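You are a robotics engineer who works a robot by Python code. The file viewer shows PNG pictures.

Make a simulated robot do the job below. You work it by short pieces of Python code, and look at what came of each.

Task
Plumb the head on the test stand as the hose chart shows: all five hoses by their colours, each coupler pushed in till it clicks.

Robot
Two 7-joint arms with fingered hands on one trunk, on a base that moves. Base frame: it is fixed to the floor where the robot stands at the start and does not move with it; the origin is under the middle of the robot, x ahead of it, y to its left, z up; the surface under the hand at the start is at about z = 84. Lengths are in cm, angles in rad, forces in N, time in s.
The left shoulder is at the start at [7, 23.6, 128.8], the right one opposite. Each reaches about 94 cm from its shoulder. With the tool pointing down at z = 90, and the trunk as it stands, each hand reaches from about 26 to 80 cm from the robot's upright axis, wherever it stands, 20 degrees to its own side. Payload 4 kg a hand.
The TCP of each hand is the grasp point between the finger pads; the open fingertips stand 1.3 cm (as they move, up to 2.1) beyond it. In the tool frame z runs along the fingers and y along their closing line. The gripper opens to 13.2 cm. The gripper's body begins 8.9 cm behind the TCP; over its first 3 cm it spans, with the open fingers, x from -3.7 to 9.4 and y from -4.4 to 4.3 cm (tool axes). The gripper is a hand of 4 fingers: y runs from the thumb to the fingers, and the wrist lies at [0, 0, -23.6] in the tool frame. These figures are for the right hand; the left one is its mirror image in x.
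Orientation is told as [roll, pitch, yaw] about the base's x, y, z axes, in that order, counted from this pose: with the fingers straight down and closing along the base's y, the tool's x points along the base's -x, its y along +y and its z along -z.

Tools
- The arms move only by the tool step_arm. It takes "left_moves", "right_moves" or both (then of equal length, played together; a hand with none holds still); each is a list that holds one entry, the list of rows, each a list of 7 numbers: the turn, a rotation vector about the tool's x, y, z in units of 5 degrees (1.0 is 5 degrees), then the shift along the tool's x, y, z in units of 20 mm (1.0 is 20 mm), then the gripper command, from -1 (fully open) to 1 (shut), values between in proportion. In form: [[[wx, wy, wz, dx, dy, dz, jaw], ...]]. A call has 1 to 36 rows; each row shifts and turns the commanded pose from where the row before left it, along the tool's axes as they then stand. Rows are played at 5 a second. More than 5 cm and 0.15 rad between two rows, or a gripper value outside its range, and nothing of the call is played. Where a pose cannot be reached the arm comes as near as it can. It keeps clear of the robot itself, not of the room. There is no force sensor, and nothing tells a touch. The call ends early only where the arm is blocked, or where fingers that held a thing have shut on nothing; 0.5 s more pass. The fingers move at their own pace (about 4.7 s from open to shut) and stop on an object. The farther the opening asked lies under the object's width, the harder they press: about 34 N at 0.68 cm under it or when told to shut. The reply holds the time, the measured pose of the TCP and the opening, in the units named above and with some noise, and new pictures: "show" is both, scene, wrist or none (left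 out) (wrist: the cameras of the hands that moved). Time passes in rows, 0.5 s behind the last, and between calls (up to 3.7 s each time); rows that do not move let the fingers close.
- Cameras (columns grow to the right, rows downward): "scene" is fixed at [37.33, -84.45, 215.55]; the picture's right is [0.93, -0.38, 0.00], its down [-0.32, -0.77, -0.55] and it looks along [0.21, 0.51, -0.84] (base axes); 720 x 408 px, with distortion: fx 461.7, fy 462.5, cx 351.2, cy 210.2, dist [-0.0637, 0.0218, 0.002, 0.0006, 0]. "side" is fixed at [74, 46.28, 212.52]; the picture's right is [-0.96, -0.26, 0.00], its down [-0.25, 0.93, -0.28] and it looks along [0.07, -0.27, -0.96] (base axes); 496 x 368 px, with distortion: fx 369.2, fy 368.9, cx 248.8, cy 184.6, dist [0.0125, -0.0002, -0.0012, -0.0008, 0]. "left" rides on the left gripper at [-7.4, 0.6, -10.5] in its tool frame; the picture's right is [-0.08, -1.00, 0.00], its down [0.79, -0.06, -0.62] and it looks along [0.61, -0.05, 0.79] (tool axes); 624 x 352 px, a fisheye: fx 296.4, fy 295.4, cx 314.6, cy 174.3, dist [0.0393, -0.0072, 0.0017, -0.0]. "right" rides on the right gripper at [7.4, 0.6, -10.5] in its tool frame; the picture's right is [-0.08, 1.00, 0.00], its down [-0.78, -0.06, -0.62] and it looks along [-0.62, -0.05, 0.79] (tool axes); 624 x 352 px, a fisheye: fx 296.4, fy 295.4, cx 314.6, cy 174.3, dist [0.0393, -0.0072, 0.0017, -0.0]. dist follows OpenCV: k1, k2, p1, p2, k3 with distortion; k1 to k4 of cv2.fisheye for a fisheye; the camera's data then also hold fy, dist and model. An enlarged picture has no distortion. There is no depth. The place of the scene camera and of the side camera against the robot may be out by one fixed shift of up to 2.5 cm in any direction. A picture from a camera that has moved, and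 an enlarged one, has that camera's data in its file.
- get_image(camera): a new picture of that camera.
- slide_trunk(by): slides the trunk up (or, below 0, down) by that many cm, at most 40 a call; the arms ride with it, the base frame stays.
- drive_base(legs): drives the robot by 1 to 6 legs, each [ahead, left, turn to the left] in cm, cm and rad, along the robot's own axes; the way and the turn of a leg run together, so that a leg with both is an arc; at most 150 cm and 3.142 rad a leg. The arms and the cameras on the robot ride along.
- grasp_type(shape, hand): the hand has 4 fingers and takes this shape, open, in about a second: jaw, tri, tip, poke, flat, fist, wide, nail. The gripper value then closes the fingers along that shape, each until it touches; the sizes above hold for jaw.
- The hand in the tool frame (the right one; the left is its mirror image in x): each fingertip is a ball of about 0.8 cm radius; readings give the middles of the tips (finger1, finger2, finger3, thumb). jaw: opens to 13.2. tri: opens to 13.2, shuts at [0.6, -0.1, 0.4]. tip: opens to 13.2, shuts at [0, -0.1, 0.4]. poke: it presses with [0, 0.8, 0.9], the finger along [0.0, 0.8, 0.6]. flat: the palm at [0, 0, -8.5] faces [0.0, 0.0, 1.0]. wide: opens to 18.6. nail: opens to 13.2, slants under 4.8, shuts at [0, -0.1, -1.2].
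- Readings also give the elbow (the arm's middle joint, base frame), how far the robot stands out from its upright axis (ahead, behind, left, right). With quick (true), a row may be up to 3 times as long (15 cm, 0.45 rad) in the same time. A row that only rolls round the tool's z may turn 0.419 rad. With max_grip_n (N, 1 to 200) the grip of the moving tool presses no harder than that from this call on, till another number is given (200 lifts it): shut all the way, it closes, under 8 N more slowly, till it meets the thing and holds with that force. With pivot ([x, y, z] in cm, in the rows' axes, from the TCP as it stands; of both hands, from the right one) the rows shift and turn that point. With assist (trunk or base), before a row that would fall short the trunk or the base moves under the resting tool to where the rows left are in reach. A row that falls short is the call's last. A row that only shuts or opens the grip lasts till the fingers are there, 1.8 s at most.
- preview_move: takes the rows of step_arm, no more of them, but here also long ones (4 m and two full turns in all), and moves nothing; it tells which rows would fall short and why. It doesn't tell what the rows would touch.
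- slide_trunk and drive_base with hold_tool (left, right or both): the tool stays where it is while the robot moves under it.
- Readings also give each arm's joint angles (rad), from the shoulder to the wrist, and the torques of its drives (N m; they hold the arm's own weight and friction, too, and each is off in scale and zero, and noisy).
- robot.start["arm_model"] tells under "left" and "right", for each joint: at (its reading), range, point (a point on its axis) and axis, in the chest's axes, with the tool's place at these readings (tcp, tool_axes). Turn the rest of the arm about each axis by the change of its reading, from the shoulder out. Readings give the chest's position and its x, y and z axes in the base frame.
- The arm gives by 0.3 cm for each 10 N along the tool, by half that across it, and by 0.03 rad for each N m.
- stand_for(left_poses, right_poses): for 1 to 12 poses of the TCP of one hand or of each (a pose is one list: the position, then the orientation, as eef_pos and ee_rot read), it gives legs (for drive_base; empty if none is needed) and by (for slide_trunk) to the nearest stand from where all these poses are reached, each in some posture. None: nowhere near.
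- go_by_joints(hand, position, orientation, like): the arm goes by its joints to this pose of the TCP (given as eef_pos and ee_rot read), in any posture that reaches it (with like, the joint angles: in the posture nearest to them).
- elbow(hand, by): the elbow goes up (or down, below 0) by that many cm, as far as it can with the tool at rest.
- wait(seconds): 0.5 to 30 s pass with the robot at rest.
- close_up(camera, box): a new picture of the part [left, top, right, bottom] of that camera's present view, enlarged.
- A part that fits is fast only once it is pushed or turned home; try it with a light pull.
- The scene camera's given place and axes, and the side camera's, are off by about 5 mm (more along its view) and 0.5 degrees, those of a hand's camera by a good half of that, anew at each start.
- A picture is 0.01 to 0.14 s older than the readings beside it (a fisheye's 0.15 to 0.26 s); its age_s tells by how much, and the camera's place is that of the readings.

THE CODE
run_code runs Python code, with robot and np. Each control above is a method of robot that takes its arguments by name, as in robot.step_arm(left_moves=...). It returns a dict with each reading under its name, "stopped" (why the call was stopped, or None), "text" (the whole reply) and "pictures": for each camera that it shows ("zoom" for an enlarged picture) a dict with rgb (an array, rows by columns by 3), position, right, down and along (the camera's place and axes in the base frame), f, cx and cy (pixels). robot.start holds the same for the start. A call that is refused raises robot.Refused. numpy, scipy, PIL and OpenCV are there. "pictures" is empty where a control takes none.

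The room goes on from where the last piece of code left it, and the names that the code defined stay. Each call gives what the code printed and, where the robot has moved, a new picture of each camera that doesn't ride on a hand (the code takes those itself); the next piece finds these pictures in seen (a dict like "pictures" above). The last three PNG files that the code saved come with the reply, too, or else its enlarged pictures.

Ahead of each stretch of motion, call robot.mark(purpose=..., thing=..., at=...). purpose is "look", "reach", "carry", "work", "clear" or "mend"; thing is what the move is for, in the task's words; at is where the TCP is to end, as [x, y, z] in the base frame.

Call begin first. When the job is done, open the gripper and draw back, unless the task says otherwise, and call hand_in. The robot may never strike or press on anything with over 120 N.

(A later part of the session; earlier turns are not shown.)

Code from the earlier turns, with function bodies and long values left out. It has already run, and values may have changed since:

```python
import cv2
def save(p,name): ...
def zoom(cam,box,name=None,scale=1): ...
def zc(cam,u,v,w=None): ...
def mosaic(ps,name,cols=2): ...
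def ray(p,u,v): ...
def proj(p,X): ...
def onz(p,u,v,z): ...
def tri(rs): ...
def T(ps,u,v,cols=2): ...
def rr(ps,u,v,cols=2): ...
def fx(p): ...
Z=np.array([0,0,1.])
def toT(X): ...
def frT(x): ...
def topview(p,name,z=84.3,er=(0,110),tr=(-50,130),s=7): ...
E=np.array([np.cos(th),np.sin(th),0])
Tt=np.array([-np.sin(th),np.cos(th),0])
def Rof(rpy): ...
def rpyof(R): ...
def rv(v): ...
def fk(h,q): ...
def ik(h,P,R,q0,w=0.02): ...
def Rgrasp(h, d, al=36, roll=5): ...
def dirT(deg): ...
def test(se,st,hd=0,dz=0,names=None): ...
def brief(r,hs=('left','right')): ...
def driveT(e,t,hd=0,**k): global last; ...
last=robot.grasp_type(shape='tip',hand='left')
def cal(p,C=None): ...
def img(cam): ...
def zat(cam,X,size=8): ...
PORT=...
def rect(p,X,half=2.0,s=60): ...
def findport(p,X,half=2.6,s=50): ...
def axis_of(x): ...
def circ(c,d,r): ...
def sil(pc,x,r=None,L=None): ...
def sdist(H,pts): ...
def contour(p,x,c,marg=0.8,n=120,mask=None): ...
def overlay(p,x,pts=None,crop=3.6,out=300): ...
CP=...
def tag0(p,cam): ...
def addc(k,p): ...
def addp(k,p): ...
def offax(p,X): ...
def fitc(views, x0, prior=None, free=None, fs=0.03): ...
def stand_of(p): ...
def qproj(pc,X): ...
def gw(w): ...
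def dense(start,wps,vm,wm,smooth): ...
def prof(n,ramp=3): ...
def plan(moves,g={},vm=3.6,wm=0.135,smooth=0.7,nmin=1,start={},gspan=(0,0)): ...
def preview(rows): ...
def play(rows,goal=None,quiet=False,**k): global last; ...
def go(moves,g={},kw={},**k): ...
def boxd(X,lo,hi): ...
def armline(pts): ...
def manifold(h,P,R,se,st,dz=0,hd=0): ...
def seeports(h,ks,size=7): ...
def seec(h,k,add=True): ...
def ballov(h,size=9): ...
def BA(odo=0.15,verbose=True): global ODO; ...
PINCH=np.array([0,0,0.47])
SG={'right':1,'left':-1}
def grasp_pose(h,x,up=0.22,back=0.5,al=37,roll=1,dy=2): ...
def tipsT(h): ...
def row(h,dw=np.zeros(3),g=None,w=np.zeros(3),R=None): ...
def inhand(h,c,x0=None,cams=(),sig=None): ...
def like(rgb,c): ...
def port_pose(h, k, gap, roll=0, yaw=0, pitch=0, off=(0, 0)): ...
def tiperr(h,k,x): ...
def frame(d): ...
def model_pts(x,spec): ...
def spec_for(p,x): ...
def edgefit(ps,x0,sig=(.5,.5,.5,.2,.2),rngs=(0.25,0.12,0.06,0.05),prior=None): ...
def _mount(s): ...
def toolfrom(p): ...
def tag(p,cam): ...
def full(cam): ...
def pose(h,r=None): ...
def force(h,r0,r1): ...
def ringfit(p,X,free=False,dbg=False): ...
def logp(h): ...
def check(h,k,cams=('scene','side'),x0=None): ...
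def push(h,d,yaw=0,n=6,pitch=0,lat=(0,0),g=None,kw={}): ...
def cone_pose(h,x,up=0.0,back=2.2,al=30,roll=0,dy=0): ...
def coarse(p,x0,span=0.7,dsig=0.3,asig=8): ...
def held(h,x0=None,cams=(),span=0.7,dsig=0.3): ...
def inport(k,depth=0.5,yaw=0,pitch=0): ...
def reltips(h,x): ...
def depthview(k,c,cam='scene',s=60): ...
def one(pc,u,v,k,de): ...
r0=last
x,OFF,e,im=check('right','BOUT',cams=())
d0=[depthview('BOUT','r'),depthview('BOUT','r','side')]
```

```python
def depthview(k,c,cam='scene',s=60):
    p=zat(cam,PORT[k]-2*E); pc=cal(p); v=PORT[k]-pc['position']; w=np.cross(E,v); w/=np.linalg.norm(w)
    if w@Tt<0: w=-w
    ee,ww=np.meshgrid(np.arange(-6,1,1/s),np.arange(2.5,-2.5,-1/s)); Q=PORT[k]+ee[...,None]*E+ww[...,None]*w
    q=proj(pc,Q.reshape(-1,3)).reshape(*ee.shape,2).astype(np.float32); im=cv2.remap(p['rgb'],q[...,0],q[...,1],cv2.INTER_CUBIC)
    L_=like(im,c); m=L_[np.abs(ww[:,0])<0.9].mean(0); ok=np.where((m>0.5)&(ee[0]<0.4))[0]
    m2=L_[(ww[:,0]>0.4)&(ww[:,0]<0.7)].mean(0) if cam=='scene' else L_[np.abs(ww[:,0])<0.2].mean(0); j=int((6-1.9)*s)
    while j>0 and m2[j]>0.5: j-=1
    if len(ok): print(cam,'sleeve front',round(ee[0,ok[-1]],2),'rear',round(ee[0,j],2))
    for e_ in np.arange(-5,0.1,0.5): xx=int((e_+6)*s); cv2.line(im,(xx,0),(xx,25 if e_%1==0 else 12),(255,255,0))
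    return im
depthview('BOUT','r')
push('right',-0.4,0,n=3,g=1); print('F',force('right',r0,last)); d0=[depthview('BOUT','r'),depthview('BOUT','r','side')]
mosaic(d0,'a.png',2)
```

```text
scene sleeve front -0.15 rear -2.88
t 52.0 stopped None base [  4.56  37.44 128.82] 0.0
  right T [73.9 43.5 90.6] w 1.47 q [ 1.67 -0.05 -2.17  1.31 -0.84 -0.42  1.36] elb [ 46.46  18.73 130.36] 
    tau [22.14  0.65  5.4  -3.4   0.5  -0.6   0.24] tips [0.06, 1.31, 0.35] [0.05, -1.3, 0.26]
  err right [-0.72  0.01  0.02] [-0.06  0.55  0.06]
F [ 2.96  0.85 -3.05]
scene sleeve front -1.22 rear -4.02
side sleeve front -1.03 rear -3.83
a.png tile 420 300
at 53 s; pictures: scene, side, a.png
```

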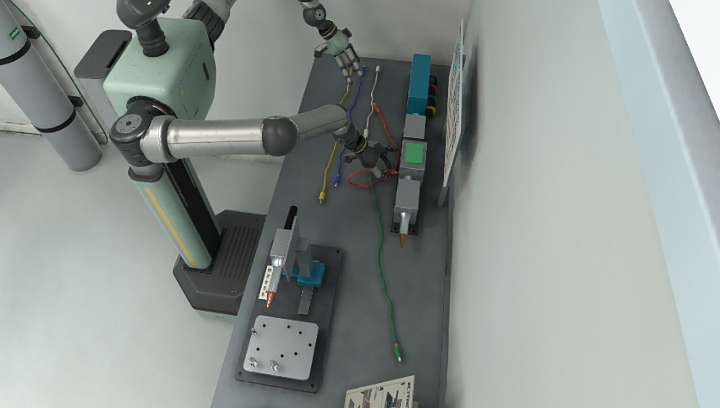

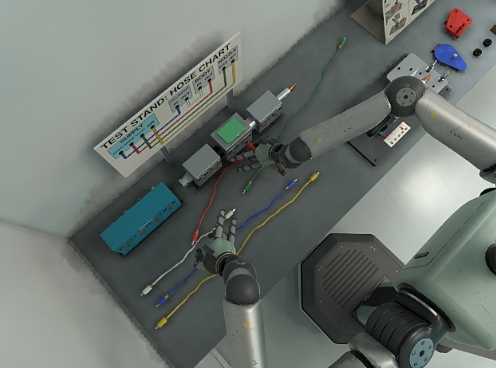

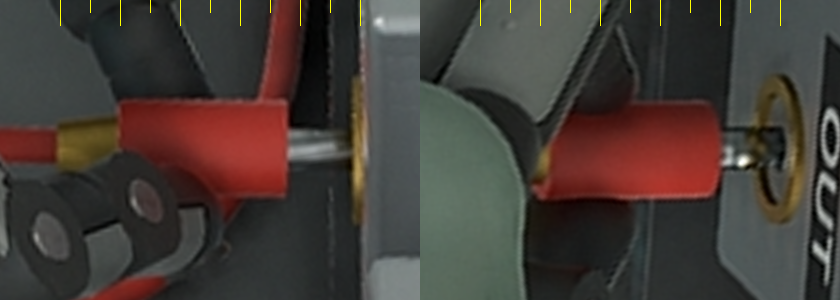

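```python
robot.mark(purpose='work',thing='red hose coupler into BODY OUT',at=(pose('right')[0]+1.3*E).tolist())
push('right',-0.7,1.5,n=3,g=1); r0=last
x,OFF,e,im=check('right','BOUT',cams=()); t_=reltips('right',x); print(last['right_fingertips'])
mosaic(im+[depthview('BOUT','r'),depthview('BOUT','r','side')],'a.png',3)
```

```text
t 53.5 stopped None base [  4.59  37.44 128.82] 0.0
  right T [73.18 43.25 90.62] w 1.48 q [ 1.68 -0.04 -2.17  1.36 -0.82 -0.45  1.36] elb [ 46.78  18.1  130.63] 
    tau [21.75  1.51  6.4  -2.79  0.63 -0.75  0.3 ] tips [0.06, 1.31, 0.35] [0.05, -1.3, 0.26]
  err right [0.14 0.06 0.02] [-0.12 -0.31 -0.05]
held [74.11 43.54 90.64] [ 2.03 -1.31] in tool [-0.61  0.08  0.55] [-0.76 -0.03  0.65] cost 7.0
ring off [0.01 0.03] TIP-PORT [-0.56 -0.05  0.01] idle front -1.99
  cam-tcp [73.31 43.4  90.68] reading-cam [-0.13 -0.16 -0.06]
tips rel (along,left,up) finger [-0.67  1.22 -0.25] thumb [-0.64 -1.39 -0.25]
[[2.3, 8.79, 0.0], [0.06, 1.31, 0.35], [-2.32, 8.67, -0.03], [0.05, -1.3, 0.26]]
scene sleeve front -1.88 rear -4.7
side sleeve front -1.72 rear -4.52
a.png tile 420 420
at 54 s; pictures: scene, side, a.png
```

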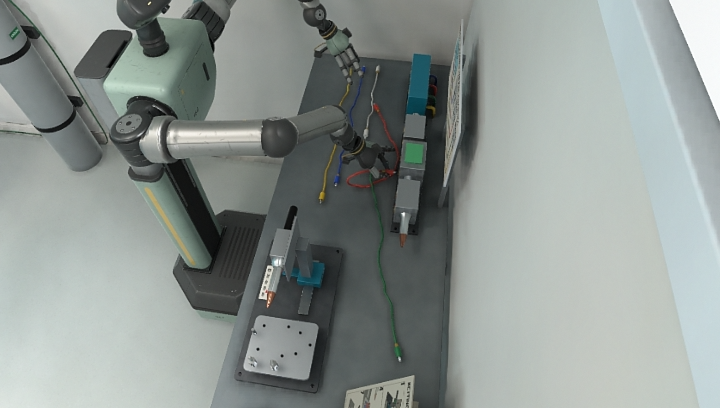

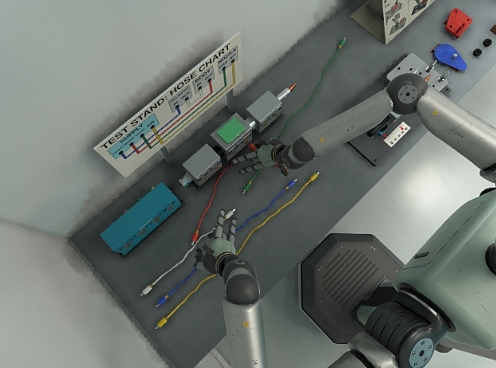

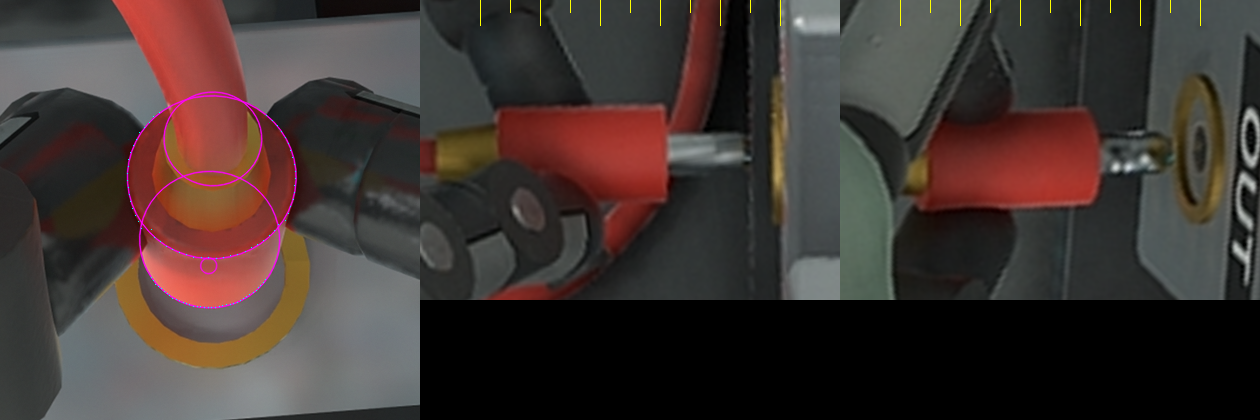

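```python
D_=[]
def step(h,k,c,d,n=4,look=True,**kw):
    push(h,d,n=n,g=1,**kw); print('F',force(h,r0,last)); D_.append(depthview(k,c,CAMD))
    if look:
        x,OFF,e,im=check(h,k,cams=()); t_=reltips(h,x); D_.append(im[0][:300]); return (t_[1,2]+t_[3,2])/2
CAMD='scene'
u_=step('right','BOUT','r',2.65,n=9,lat=(0.05,0))
if abs(u_)<0.35: step('right','BOUT','r',0.55)
mosaic(D_,'a.png',2)
```

```text
t 55.6 stopped None base [  4.57  37.44 128.99] 0.0
  right T [75.24 43.54 90.55] w 1.51 q [ 1.66 -0.05 -2.17  1.26 -0.8  -0.39  1.29] elb [ 46.34  18.81 130.2 ] 
    tau [26.45  3.49  6.5  -7.13  1.78 -2.48  0.37] tips [0.06, 1.31, 0.35] [0.05, -1.3, 0.26]
  err right [-0.78 -0.09 -0.18] [-0.16  0.47  0.24]
F [10.84  2.    0.37]
scene sleeve front -0.15 rear -2.75
held [75.9  43.48 90.49] [ 1.42 -0.15] in tool [-0.57  0.06  0.46] [-0.78 -0.05  0.62] cost 6.1
ring off [-0.14 -0.06] TIP-PORT [1.22 0.01 0.  ] idle front -0.15
  cam-tcp [75.17 43.37 90.49] reading-cam [0.07 0.17 0.06]
tips rel (along,left,up) finger [-0.62  1.23 -0.27] thumb [-0.54 -1.38 -0.27]
t 56.6 stopped None base [  4.57  37.44 129.03] 0.0
  right T [75.23 43.54 90.39] w 1.52 q [ 1.65 -0.06 -2.17  1.24 -0.79 -0.38  1.28] elb [ 46.44  18.86 129.84] 
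    tau [ 29.29   4.48   6.11 -10.72   2.68  -3.89   0.17] tips [0.06, 1.31, 0.35] [0.01, -1.28, 0.1]
  err right [-0.4   0.14  0.09] [-0.06  0.22 -0.02]
F [20.42  4.04 -1.18]
scene sleeve front -0.15 rear -2.78
held [75.99 43.63 90.6 ] [0.59 0.21] in tool [-0.53  0.07  0.41] [-0.79 -0.06  0.62] cost 7.9
ring off [-0.04  0.07] TIP-PORT [ 1.32  0.01 -0.01] idle front 0.01
  cam-tcp [75.33 43.51 90.59] reading-cam [-0.1   0.03 -0.2 ]
tips rel (along,left,up) finger [-0.58  1.22 -0.29] thumb [-0.54 -1.38 -0.13]
a.png tile 420 300
at 57 s; pictures: scene, side, a.png
```

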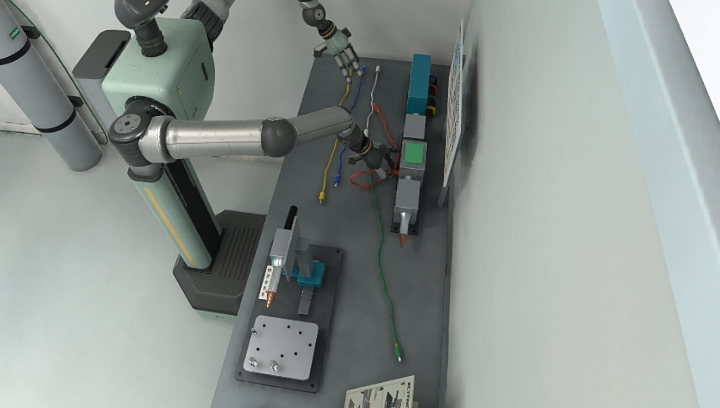

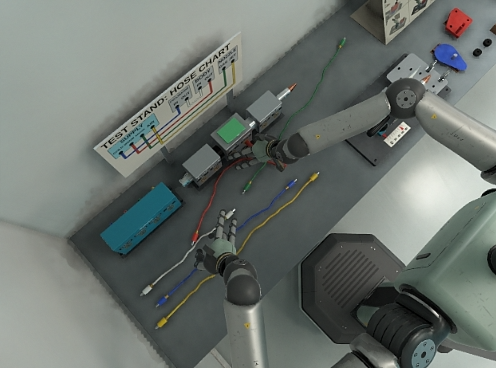

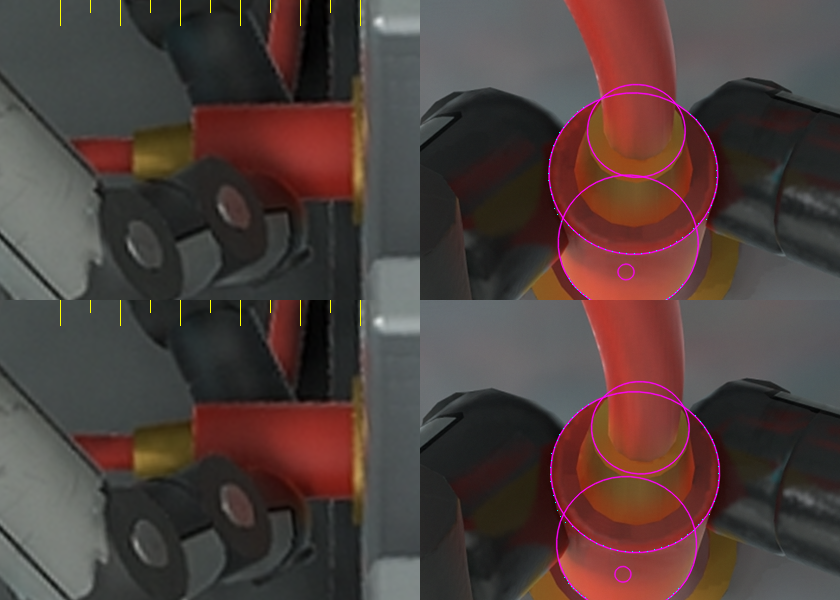

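```python
D_=[]
step('right','BOUT','r',-1.75,n=6,look=False)
step('right','BOUT','r',-0.4,n=3,look=False)
mosaic(D_,'a.png',2)
```

```text
t 58.0 stopped None base [  4.62  37.45 128.95] 0.0
  right T [75.24 43.45 90.59] w 1.48 q [ 1.67 -0.05 -2.18  1.29 -0.8  -0.41  1.31] elb [ 46.58  18.62 130.44] 
    tau [20.03 -0.52  6.82 -1.21  0.03  0.42  0.39] tips [0.06, 1.31, 0.35] [0.0, -1.26, 0.13]
  err right [ 1.46 -0.09  0.02] [ 0.16 -0.77 -0.19]
F [-6.89 -0.89  1.4 ]
scene sleeve front -0.15 rear -2.78
t 58.9 stopped None base [  4.59  37.44 129.02] 0.0
  right T [74.82 43.43 90.66] w 1.46 q [ 1.67 -0.04 -2.18  1.31 -0.8  -0.42  1.32] elb [ 46.52  18.18 130.35] 
    tau [19.49 -0.91  5.76  0.92 -0.5   1.35  0.4 ] tips [0.06, 1.31, 0.35] [0.0, -1.26, 0.13]
  err right [ 0.13 -0.07  0.07] [ 0.21 -0.18 -0.06]
F [-12.87  -2.97   3.15]
scene sleeve front -0.2 rear -3.0
a.png tile 420 300
at 59 s; pictures: scene, side, a.png
```

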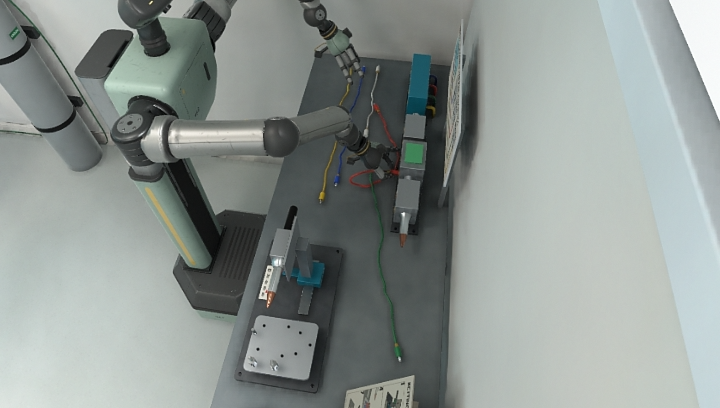

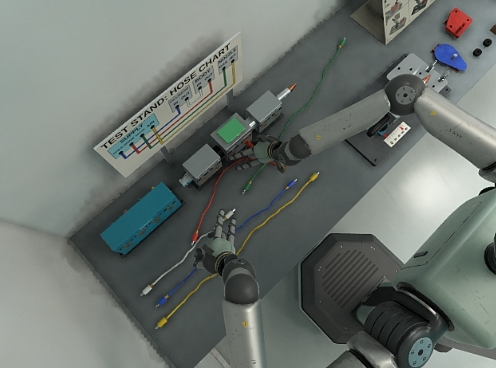

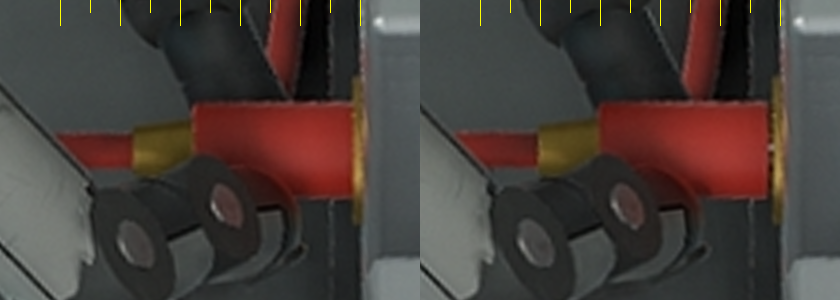

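```python
D_=[]
step('right','BOUT','r',0.8,n=3,look=False)
step('right','BOUT','r',1.1,n=4,look=False)
step('right','BOUT','r',-1.35,n=5,look=False)
mosaic(D_,'a.png',3)
```

```text
t 59.8 stopped None base [  4.56  37.44 129.12] 0.0
  right T [74.87 43.35 90.41] w 1.47 q [ 1.66 -0.05 -2.18  1.28 -0.8  -0.4   1.31] elb [ 46.33  18.71 130.73] 
    tau [23.49  1.39  6.26 -4.18  0.93 -1.    0.28] tips [0.06, 1.31, 0.35] [0.0, -1.26, 0.13]
  err right [-0.64 -0.03  0.07] [-0.3   0.43  0.16]
F [2.13 0.6  0.82]
scene sleeve front -0.27 rear -3.05
t 60.8 stopped None base [  4.57  37.44 129.01] 0.0
  right T [75.18 43.48 90.57] w 1.49 q [ 1.65 -0.06 -2.18  1.25 -0.79 -0.38  1.28] elb [ 46.3   18.58 130.3 ] 
    tau [28.89  3.72  6.45 -9.61  2.46 -3.32  0.27] tips [0.06, 1.31, 0.35] [-0.03, -1.32, 0.11]
  err right [-0.73  0.2  -0.05] [-0.05  0.33  0.06]
F [16.54  3.59  0.37]
scene sleeve front -0.15 rear -2.77
t 62.0 stopped None base [  4.62  37.45 129.05] 0.0
  right T [75.1  43.56 90.5 ] w 1.49 q [ 1.66 -0.05 -2.17  1.28 -0.8  -0.41  1.3 ] elb [ 46.71  18.55 130.18] 
    tau [21.22  0.12  7.13 -0.46  0.24  0.14  0.25] tips [0.06, 1.31, 0.35] [0.08, -1.27, 0.21]
  err right [ 1.25 -0.09 -0.05] [ 0.18 -0.71 -0.23]
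F [-7.66 -1.12  3.63]
scene sleeve front -0.15 rear -2.77
a.png tile 420 300
at 62 s; pictures: scene, side, a.png
```

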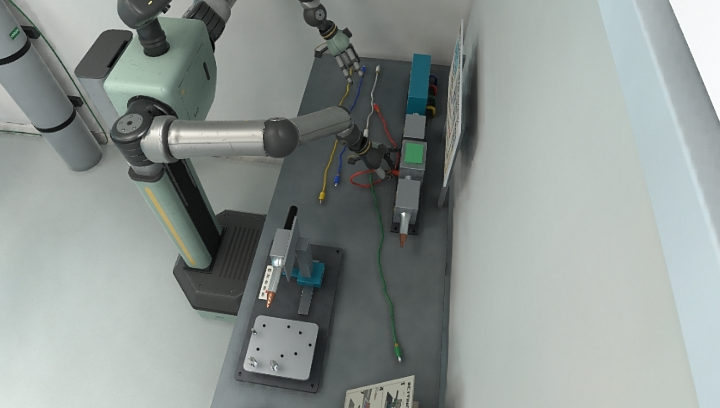

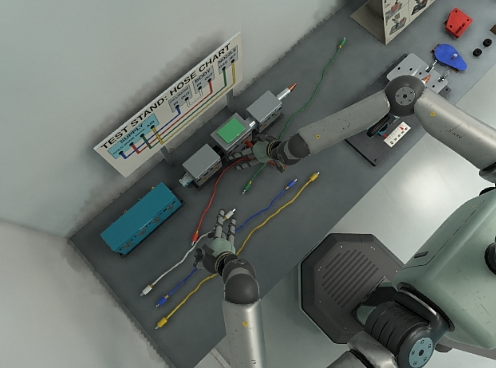

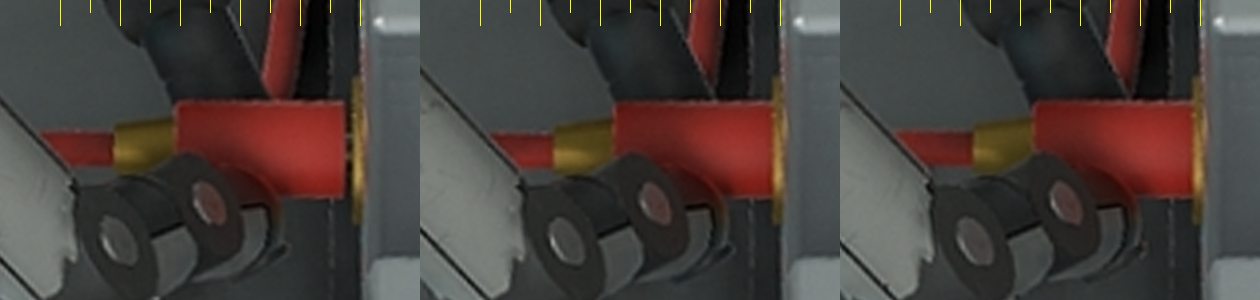

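```python
def release(h,w=3.0,up=5,back=1.5,relax=0.3):
    g=gw(w); rows=[row(h,relax*E,g=g),row(h,-0.05*E,g=g),row(h,-0.15*E,g=g),row(h,-0.2*E+0.1*Z,g=g)]
    v=prof(5,2); v/=v.sum(); rows+=[row(h,(up*Z-back*E)*f,g=g) for f in v]; return play({h:rows})
robot.mark(purpose='clear',thing='red hose coupler',at=frT([60,16,114]).tolist())
release('right',3.2,up=7,back=3)
def locate(k,e,t,a,cams=('side','scene'),z=84.86):
    x=np.r_[frT([e,t,z]),np.radians(a),0]; ps=[zat(c,x[:3],8) for c in cams]
    for marg,fs in((1.5,0.15),(0.4,0.05),(0.2,0.03)):
        V=[(p,contour(p,x,k[0],marg)) for p in ps]; V=[v for v in V if v[1] is not None]; x0=x.copy(); x0[2]=z; x0[4]=0
        x,c=fitc(V,x,(x0,np.array([3,3,.03,.5,.02])),fs=fs)
    CP[k]=x; print(k,toT(x[:3]),np.degrees(x[3:]),round(c,1)); return [overlay(p,x,pts,out=300) for p,pts in V]
ims=locate('gL',66.4,53.7,100)+locate('rL',65.6,79,120)
mosaic(ims+[depthview('BOUT','r')],'a.png',3)
topview(cal(zat('side',frT([63,60,85]),120)),'b.png',z=84.6,er=(35,90),tr=(5,115),s=11)
```

```text
t 64.3 stopped None base [  4.59  37.44 128.74] 0.0
  right T [71.58 43.35 97.6 ] w 3.07 q [ 1.82  0.01 -2.09  1.51 -0.95 -0.39  1.45] elb [ 45.96  16.71 135.83] 
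    tau [21.55  2.51  6.78 -2.87  0.33 -0.55  0.29] tips [-0.05, 2.43, 0.6] [0.02, -2.55, 0.26]
gL [66.22 53.71 84.86] [102.27  -0.6 ] 13.4
rL [65.44 78.97 84.89] [119.4    0.15] 33.3
scene sleeve front -0.15 rear -2.8
a.png tile 420 300
at 64 s; pictures: scene, side, a.png, b.png
```

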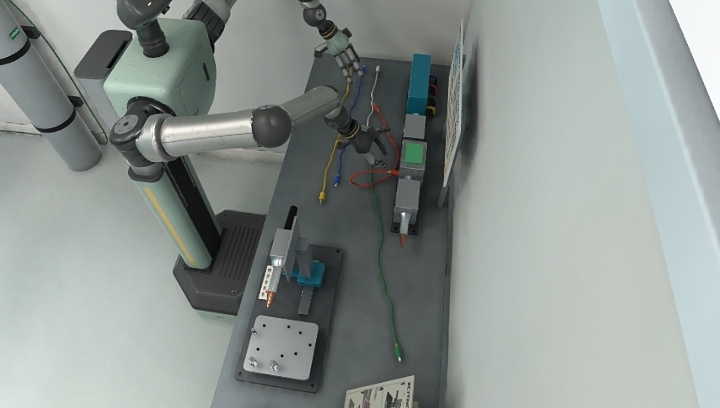

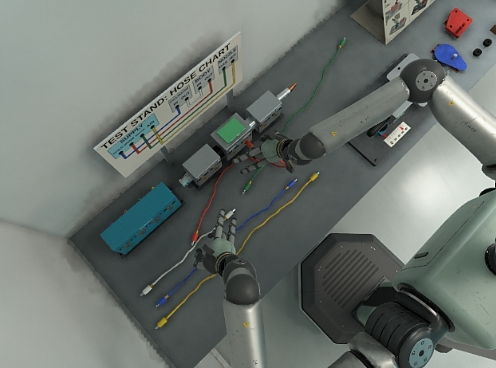

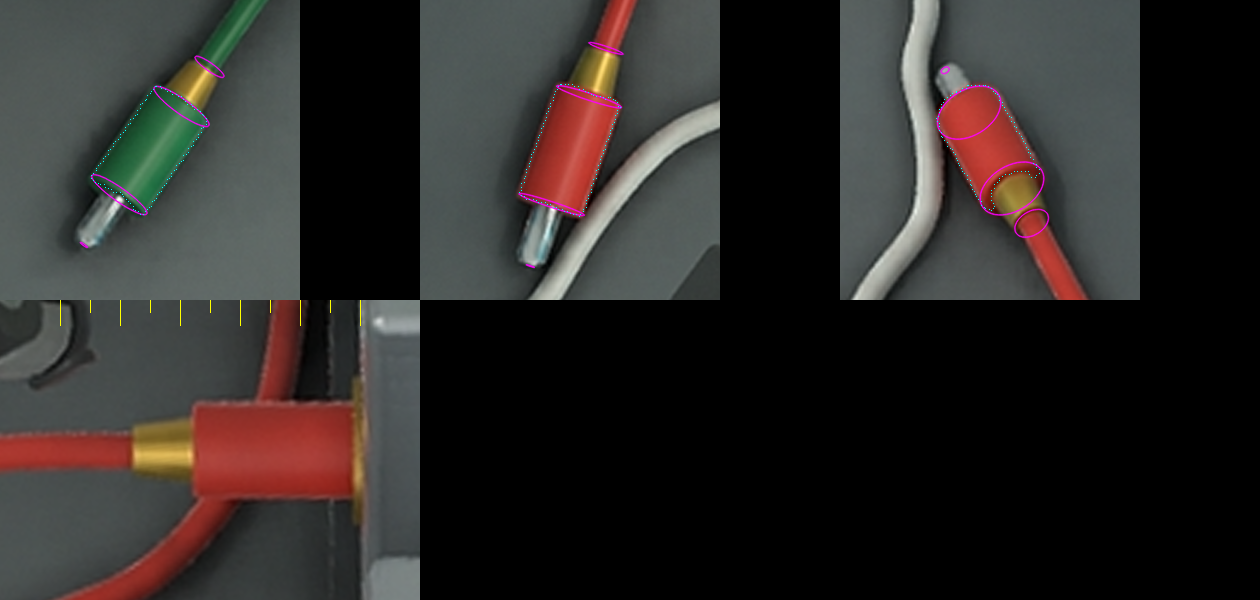

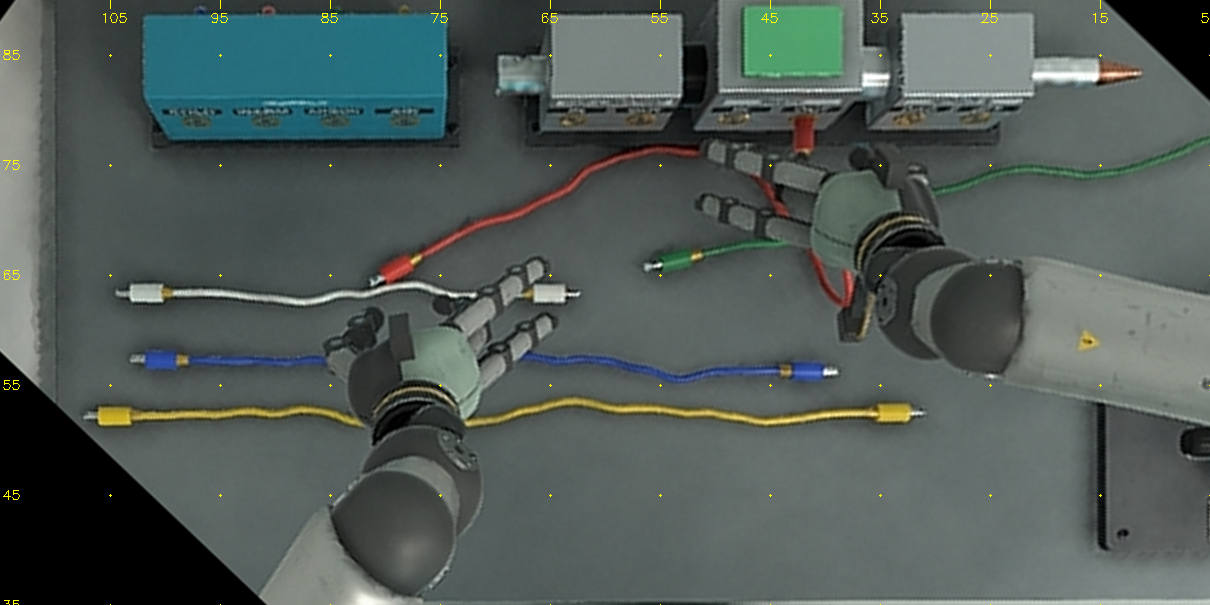

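```python
x=CP['gL']; Rg=Rgrasp('left',-axis_of([0,0,0,x[3],0]),12,2); Pg=x[:3]+0.15*Z-Rg@PINCH
Rw=(frT([60,16,115]),Rgrasp('right',dirT(-45),36,0))
mv={'right':[(frT([66,30,110]),Rgrasp('right',dirT(-22),38,1)),Rw],
    'left':[(frT([61,68,103]),Rgrasp('left',dirT(-55),22,2)),(Pg+8*Z+2*Tt,Rg),(Pg+2.5*Z,Rg)]}
rows=plan(mv,{'left':gw(3.2)}); r=preview(rows)
if 'every row is in reach' in r['text']:
    robot.mark(purpose='reach',thing='green hose coupler',at=Pg.tolist())
    play(rows,{h:w[-1] for h,w in mv.items()})
    ims=locate('gL',66.2,53.7,102,('left',)); reltips('left',CP['gL'])
    mosaic(ims+[img('left')],'a.png')
```

```text
18 rows: every row is in reach
left fingertips at the last pose, as now bent (base frame): [[75.9, 17.4, 88.9], [82.0, 12.6, 87.7], [74.5, 13.1, 89.8], [87.2, 10.9, 87.7]]
right fingertips at the last pose, as now bent (base frame): [[69.0, -12.3, 114.5], [62.2, -17.0, 114.4], [70.0, -15.8, 117.2], [57.3, -18.0, 114.6]]
t 69.0 stopped None base [  4.58  37.44 128.78] 0.0
  right T [ 60.01  16.03 114.77] w 3.09 q [ 2.48  0.26 -2.31  2.05 -1.28  0.15  2.3 ] elb [ 34.76   7.6  154.78] 
    tau [16.06  1.03  4.29 -5.22 -0.69 -0.45  0.31] tips [-0.05, 2.43, 0.6] [0.02, -2.55, 0.26]
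  left T [66.43 53.69 88.02] w 3.12 q [ 1.72  0.46 -2.19  1.37 -0.86  0.34 -0.37] elb [ 44.04  74.56 131.5 ] 
    tau [22.81 -0.38  7.31 -1.87  0.4   0.02  0.42] tips [-0.04, 2.19, 0.47] [0.04, -2.6, 0.42]
  err right [ 0.16  0.01 -0.15] [0.02 0.04 0.02]
  err left [0.24 0.1  0.02] [0.17 0.12 0.24]
gL [66.28 53.89 84.85] [103.08  -0.21] 15.7
tips rel (along,left,up) finger [-0.06  2.03  2.75] thumb [-0.17 -2.75  2.64]
a.png tile 624 352
at 69 s; pictures: scene, side, a.png
```

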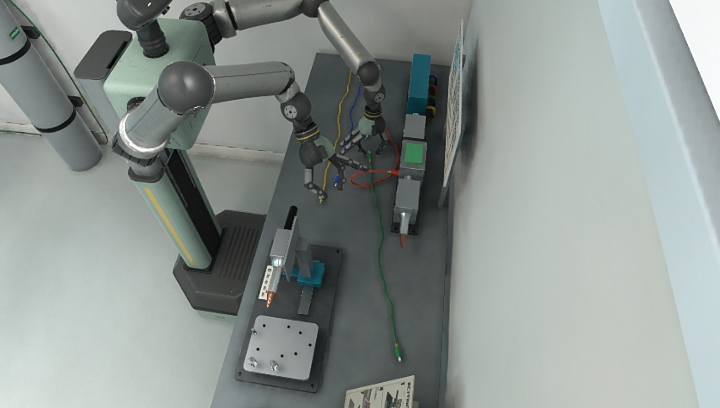

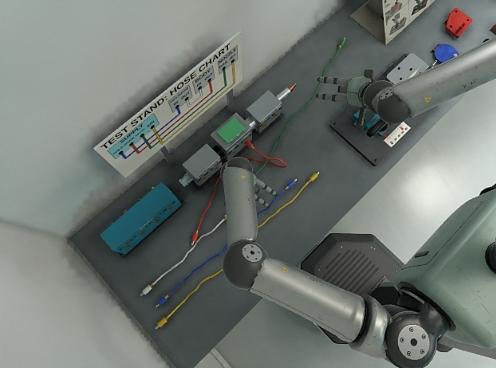

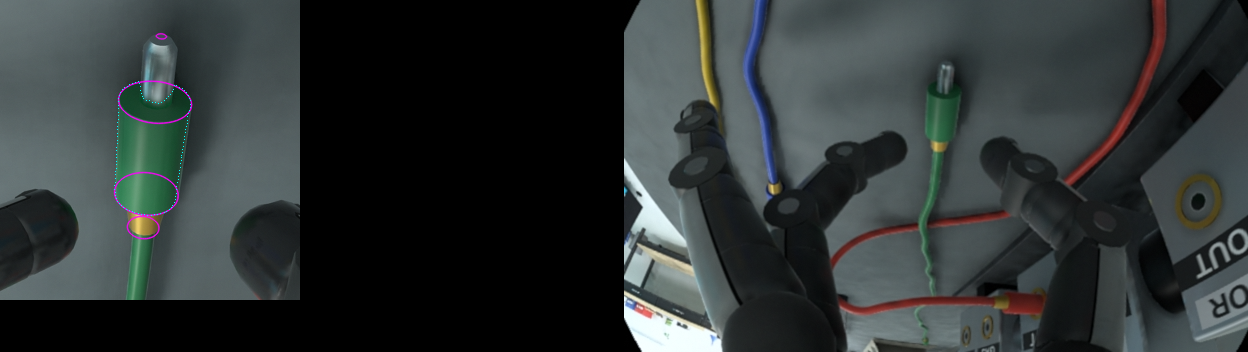

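```python
x=CP['gL']; Rg=Rgrasp('left',-axis_of([0,0,0,x[3],0]),12,0); Pg=x[:3]-0.15*Z-Rg@np.array([0,-0.08,0.45])
rh=last
go({'left':[(Pg,Rg)]},{'left':gw(2.4)},vm=1.4); print('F',force('left',rh,last)); logp('left')
def freefit(h,c,x0):
    p=zat(h,x0[:3],6); x=x0
    for marg,fs in((0.8,0.1),(0.3,0.04),(0.15,0.03)):
        pts=contour(p,x,c,marg); x,cost=fitc([(p,pts)],x,(x0,np.array([.5,.5,.5,.2,.05])),fs=fs)
    print(toT(x[:3]),np.degrees(x[3:]),round(cost,1)); reltips(h,x); return x,overlay(p,x,pts,out=500)
x1,i1=freefit('left','g',x)
play({'left':[row('left',g=1),row('left',g=1)]},max_grip_n=15); print('F',force('left',rh,last))
x2,i2=freefit('left','g',x1); print(last['left_fingertips'])
mosaic([i1,i2],'a.png')
```

```text
t 70.3 stopped None base [  4.58  37.44 128.79] 0.0
  left T [66.   53.76 85.52] w 2.41 q [ 1.67  0.47 -2.19  1.4  -0.81  0.25 -0.36] elb [ 43.73  74.96 130.46] 
    tau [18.78 -0.71  5.35 -1.18  0.16  0.07  0.39] tips [-0.02, 1.95, 0.47] [0.06, -2.08, 0.27]
  err left [-0.01 -0.03  0.37] [ 0.12 -0.54 -0.08]
F [-0.07 -0.78 -7.3 ]
  cam-tcp [66.18 53.92 85.51] reading-cam [-0.18 -0.16  0.01]
[66.28 53.83 84.81] [102.25  -1.79] 13.0
tips rel (along,left,up) finger [0.   2.02 0.22] thumb [ 0.01 -2.    0.47]
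t 72.0 stopped None base [  4.58  37.44 128.85] 0.0
  left T [66.21 53.79 85.45] w 1.28 q [ 1.67  0.47 -2.19  1.4  -0.81  0.25 -0.36] elb [ 43.73  74.96 130.46] 
    tau [18.78 -1.44  5.44 -0.88 -0.15  0.44  0.4 ] tips [0.0, 1.17, 0.4] [0.0, -1.49, 0.32]
F [-1.82 -0.86 -6.  ]
[66.43 53.71 84.73] [101.86  -3.38] 22.5
tips rel (along,left,up) finger [0.01 1.3  0.3 ] thumb [ 0.07 -1.36  0.41]
[[-2.31, 8.53, 0.04], [0.0, 1.17, 0.4], [2.29, 8.88, -0.19], [0.0, -1.49, 0.32]]
a.png tile 500 500
at 72 s; pictures: scene, side, a.png
```

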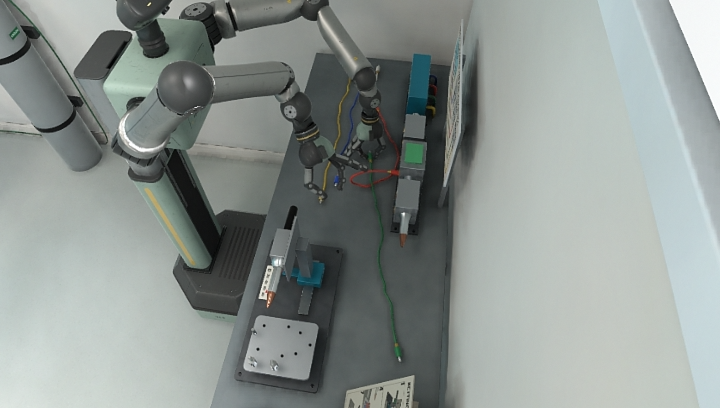

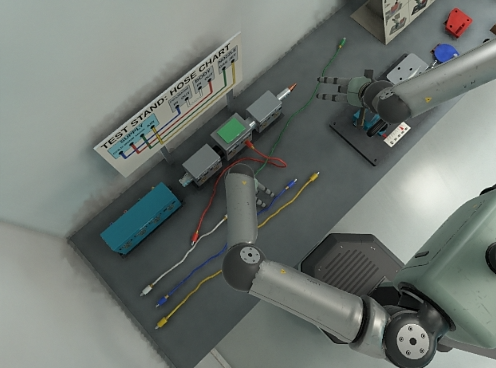

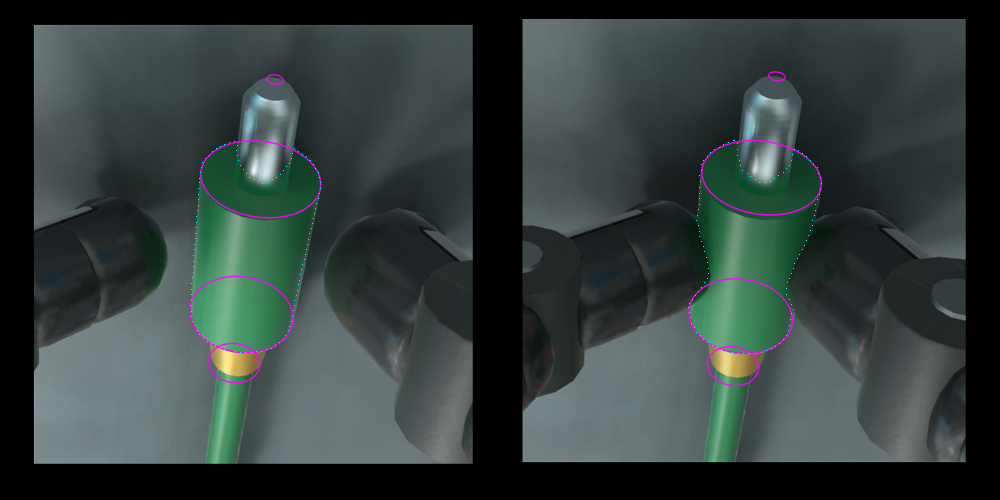

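```python
P,R=pose('left'); Rd=Rgrasp('left',dirT(-95),12,2); Pd=frT([45,78,85.6])
mv={'left':[(P+frT([-0.5,1,4]),R),(frT([57,62,94]),Rgrasp('left',dirT(-65),12,2)),(frT([45,72,91]),Rgrasp('left',dirT(-80),12,2)),(Pd+2*Z,Rd),(Pd,Rd)]}
rows=plan(mv,vm=3.0); r=preview(rows)
if 'every row is in reach' in r['text']:
    robot.mark(purpose='carry',thing='green hose',at=Pd.tolist())
    play(rows,{h:w[-1] for h,w in mv.items()})
    mosaic([img('left'),img('right')],'a.png'); save(zat('scene',frT([60,50,86]),90),'b.png')
```

```text
16 rows: every row is in reach
left fingertips at the last pose, as now bent (base frame): [[73.0, 50.5, 85.1], [77.6, 44.4, 85.0], [70.1, 47.2, 86.4], [79.8, 42.8, 85.0]]
t 75.7 stopped None base [  4.58  37.44 128.76] 0.0
  left T [44.85 78.01 85.51] w 1.22 q [ 1.74  1.32 -2.18  1.87 -1.07  0.12 -1.15] elb [ 22.87  94.39 128.97] 
    tau [ 9.96 -2.06  5.97  0.07 -0.27 -0.18  0.36] tips [0.0, 1.26, 0.56] [0.0, -1.49, 0.32]
  err left [-0.11  0.28 -0.09] [-0.42  0.22  0.02]
a.png tile 624 352
at 76 s; pictures: scene, side, a.png, b.png
```

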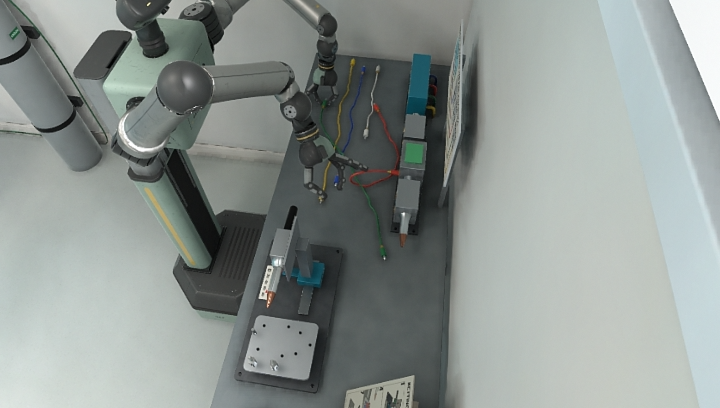

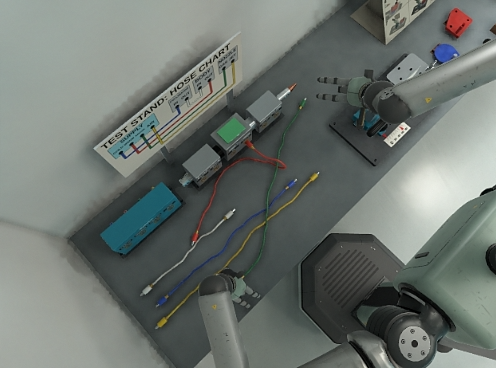

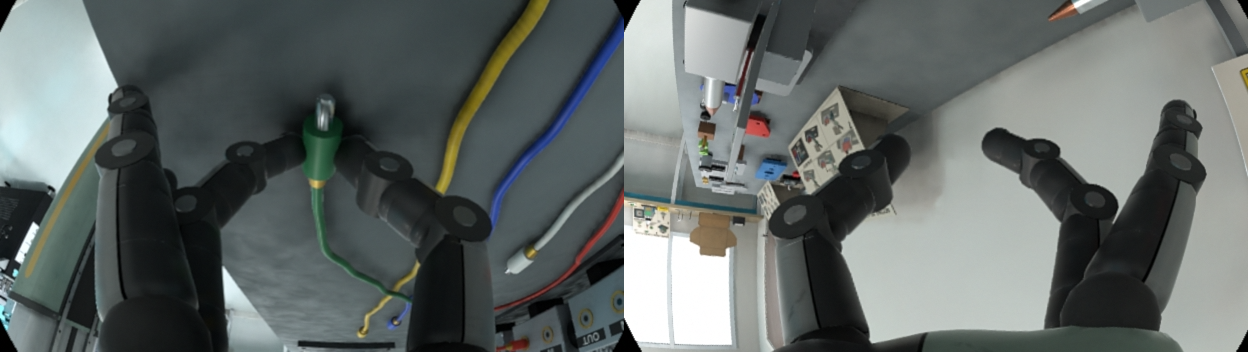

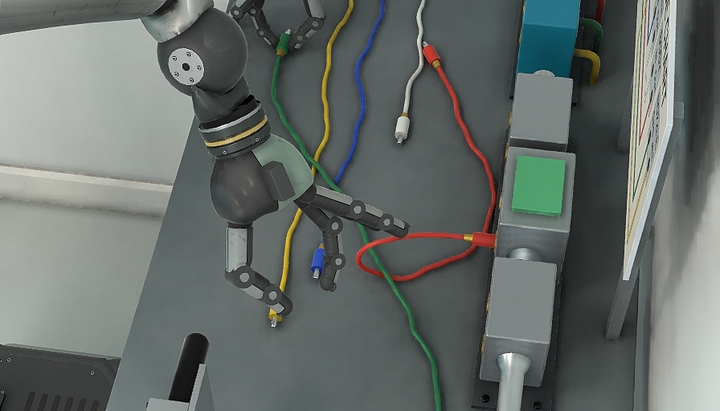

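```python
def gpose(h,x,up=-0.15,back=0.55,al=37,roll=0,dy=4):
    d=dirT(np.degrees(x[3])); R=Rgrasp(h,dirT(np.degrees(x[3])+dy*SG[h]),al,roll); return x[:3]-back*d+up*Z-R@np.array([0,-0.05,0.45]),R
ims=locate('wR',63.2,65,-90)
Pg,Rg=gpose('left',CP['wR']); P,R=pose('left')
mv={'left':[(P+4*Z,R),(frT([55,71,93]),Rgrasp('left',dirT(-94),28,0)),(Pg+5*Z+0.5*E,Rg),(Pg+2.5*Z+0.7*E,Rg)]}
rows=plan(mv,{'left':gw(3.8)},vm=3.0); rows['left']=[row('left',0.03*Z,g=gw(3.8))]*3+rows['left']; r=preview(rows)
if 'every row is in reach' in r['text']:
    robot.mark(purpose='reach',thing='white hose coupler',at=Pg.tolist())
    play(rows,{h:w[-1] for h,w in mv.items()},max_grip_n=200)
    ims+=locate('wR',63.2,65,-90,('left',)); reltips('left',CP['wR']); print(tipsT('left'))
    mosaic(ims+[img('left')],'a.png'); save(zat('scene',frT([57,66,86]),30),'b.png')
```

```text
wR [63.23 65.1  84.89] [-89.82   0.09] 44.5
15 rows: every row is in reach
left fingertips at the last pose, as now bent (base frame): [[82.6, 29.5, 86.0], [87.3, 23.8, 87.1], [80.9, 26.1, 88.6], [89.6, 22.3, 87.2]]
t 80.8 stopped None base [  4.58  37.44 128.67] 0.0
  left T [63.82 65.65 87.4 ] w 3.76 q [ 1.5   0.82 -1.98  1.18 -0.87  0.72 -1.14] elb [ 37.25  84.91 125.53] 
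    tau [20.87 -0.04  7.31 -1.02  0.43  0.39  0.44] tips [0.08, 2.7, 0.52] [0.0, -2.87, 0.49]
  err left [-0.01 -0.19 -0.17] [ 0.23 -0.14 -0.29]
wR [63.33 64.69 84.86] [-90.89  -0.1 ] 30.3
tips rel (along,left,up) finger [-0.83 -2.18  2.2 ] thumb [-0.6   3.39  2.19]
[[53.87 69.05 87.03]
 [61.17 65.55 87.06]
 [53.99 65.1  89.39]
 [66.73 65.23 87.05]]
a.png tile 624 352
at 81 s; pictures: scene, side, a.png, b.png
```

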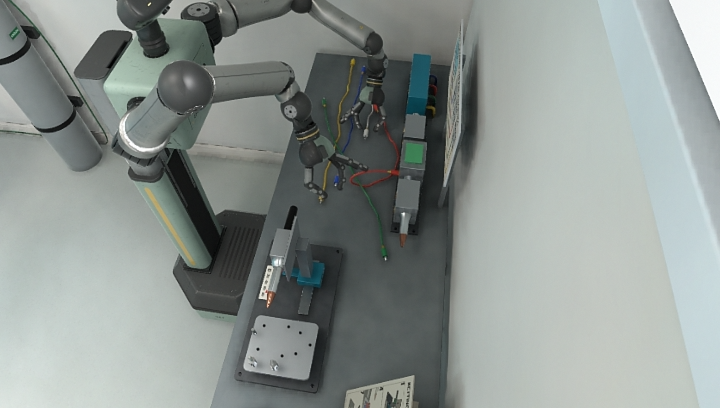

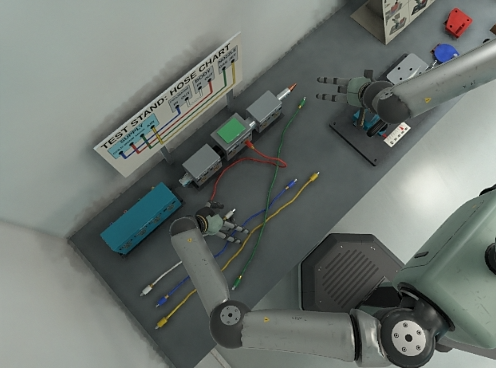

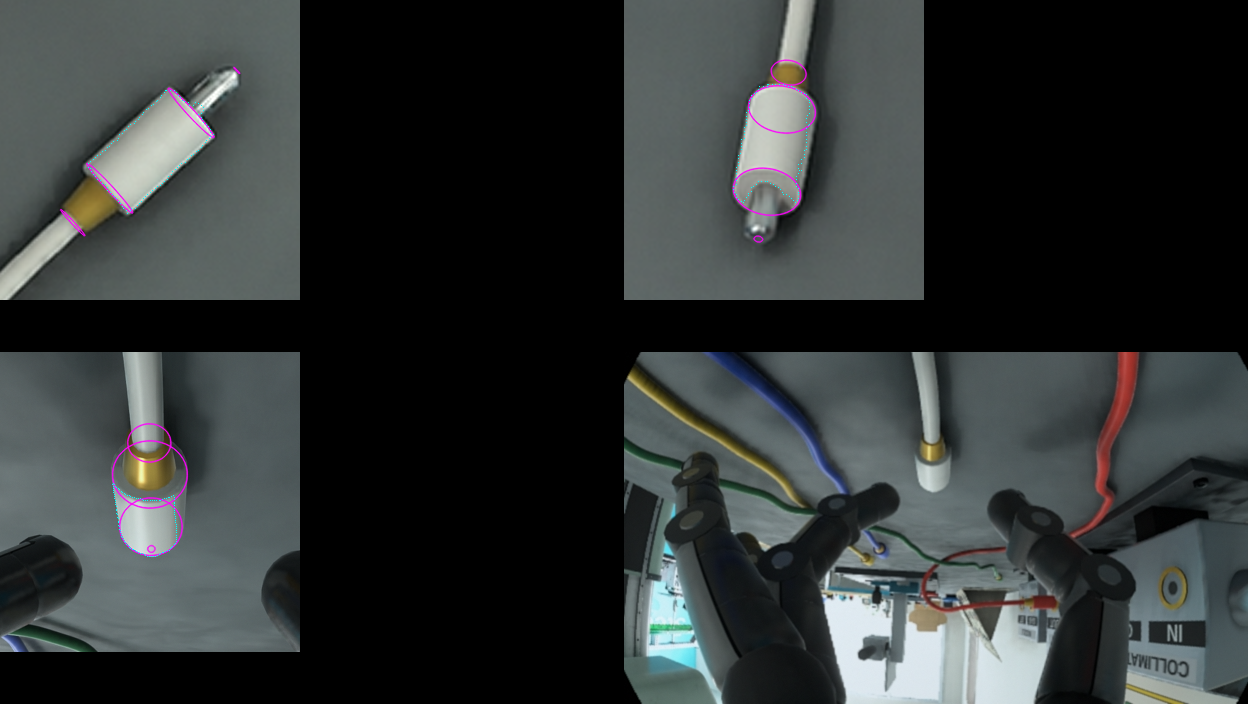

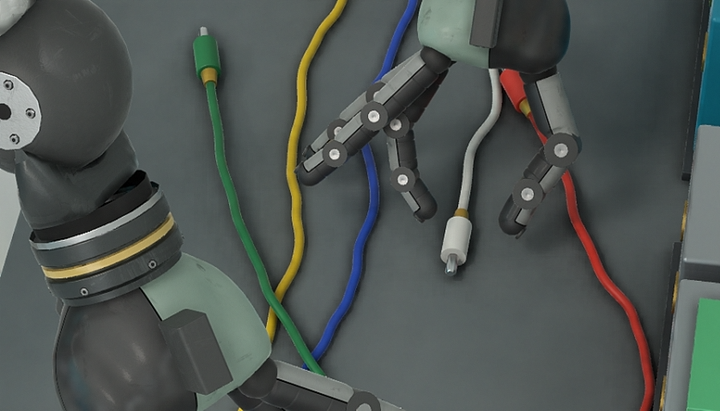

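```python
x0=np.r_[frT([63.23,65.1,84.87]),np.radians(-89.8),0]
x,im=held('left',x0,span=0.5,dsig=0.2)
if np.linalg.norm(x[:3]-x0[:3])<0.5:
    x[:3]=(x[:3]+x0[:3])/2; x[3]=x0[3]; x[2]=84.86
    Pg,Rg=gpose('left',x); rh=last
    go({'left':[(Pg+0.6*Z+0.5*E,Rg),(Pg,Rg)]},{'left':gw(3.0)},vm=1.2,smooth=0.3); print('F',force('left',rh,last)); logp('left')
    x,im2=held('left',x0,span=0.5,dsig=0.2); reltips('left',x); print(tipsT('left')); im+=im2
mosaic(im+[ballov('left',7)],'a.png',3); save(zat('scene',frT([59,66,86]),20),'b.png')
```

```text
held [63.36 65.01 84.95] [-90.08   1.43] in tool [-0.88  0.49  2.44] [ 0.81 -0.07  0.58] cost 14.6
t 82.2 stopped None base [  4.58  37.44 128.84] 0.0
  left T [63.29 65.76 85.5 ] w 3.08 q [ 1.45  0.82 -1.97  1.16 -0.83  0.73 -1.15] elb [ 36.92  84.72 124.7 ] 
    tau [17.91  1.3   5.59 -0.86  0.15 -0.15  0.45] tips [0.02, 2.33, 0.51] [0.04, -2.39, 0.29]
  err left [ 0.24 -0.03  0.35] [-0.39  0.09  0.28]
F [-0.7   0.97 -4.21]
  cam-tcp [63.5  65.85 85.42] reading-cam [-0.21 -0.09  0.08]
held [63.61 65.02 84.78] [-89.13   1.1 ] in tool [ 0.27 -0.16  1.01] [ 0.8  -0.08  0.59] cost 8.3
tips rel (along,left,up) finger [-0.69 -2.44  0.26] thumb [-0.44  2.27  0.44]
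[[53.38 69.1  85.14]
 [61.16 65.67 85.03]
 [53.25 65.4  87.72]
 [65.88 65.5  85.21]]
a.png tile 624 624
at 82 s; pictures: scene, side, a.png, b.png
```

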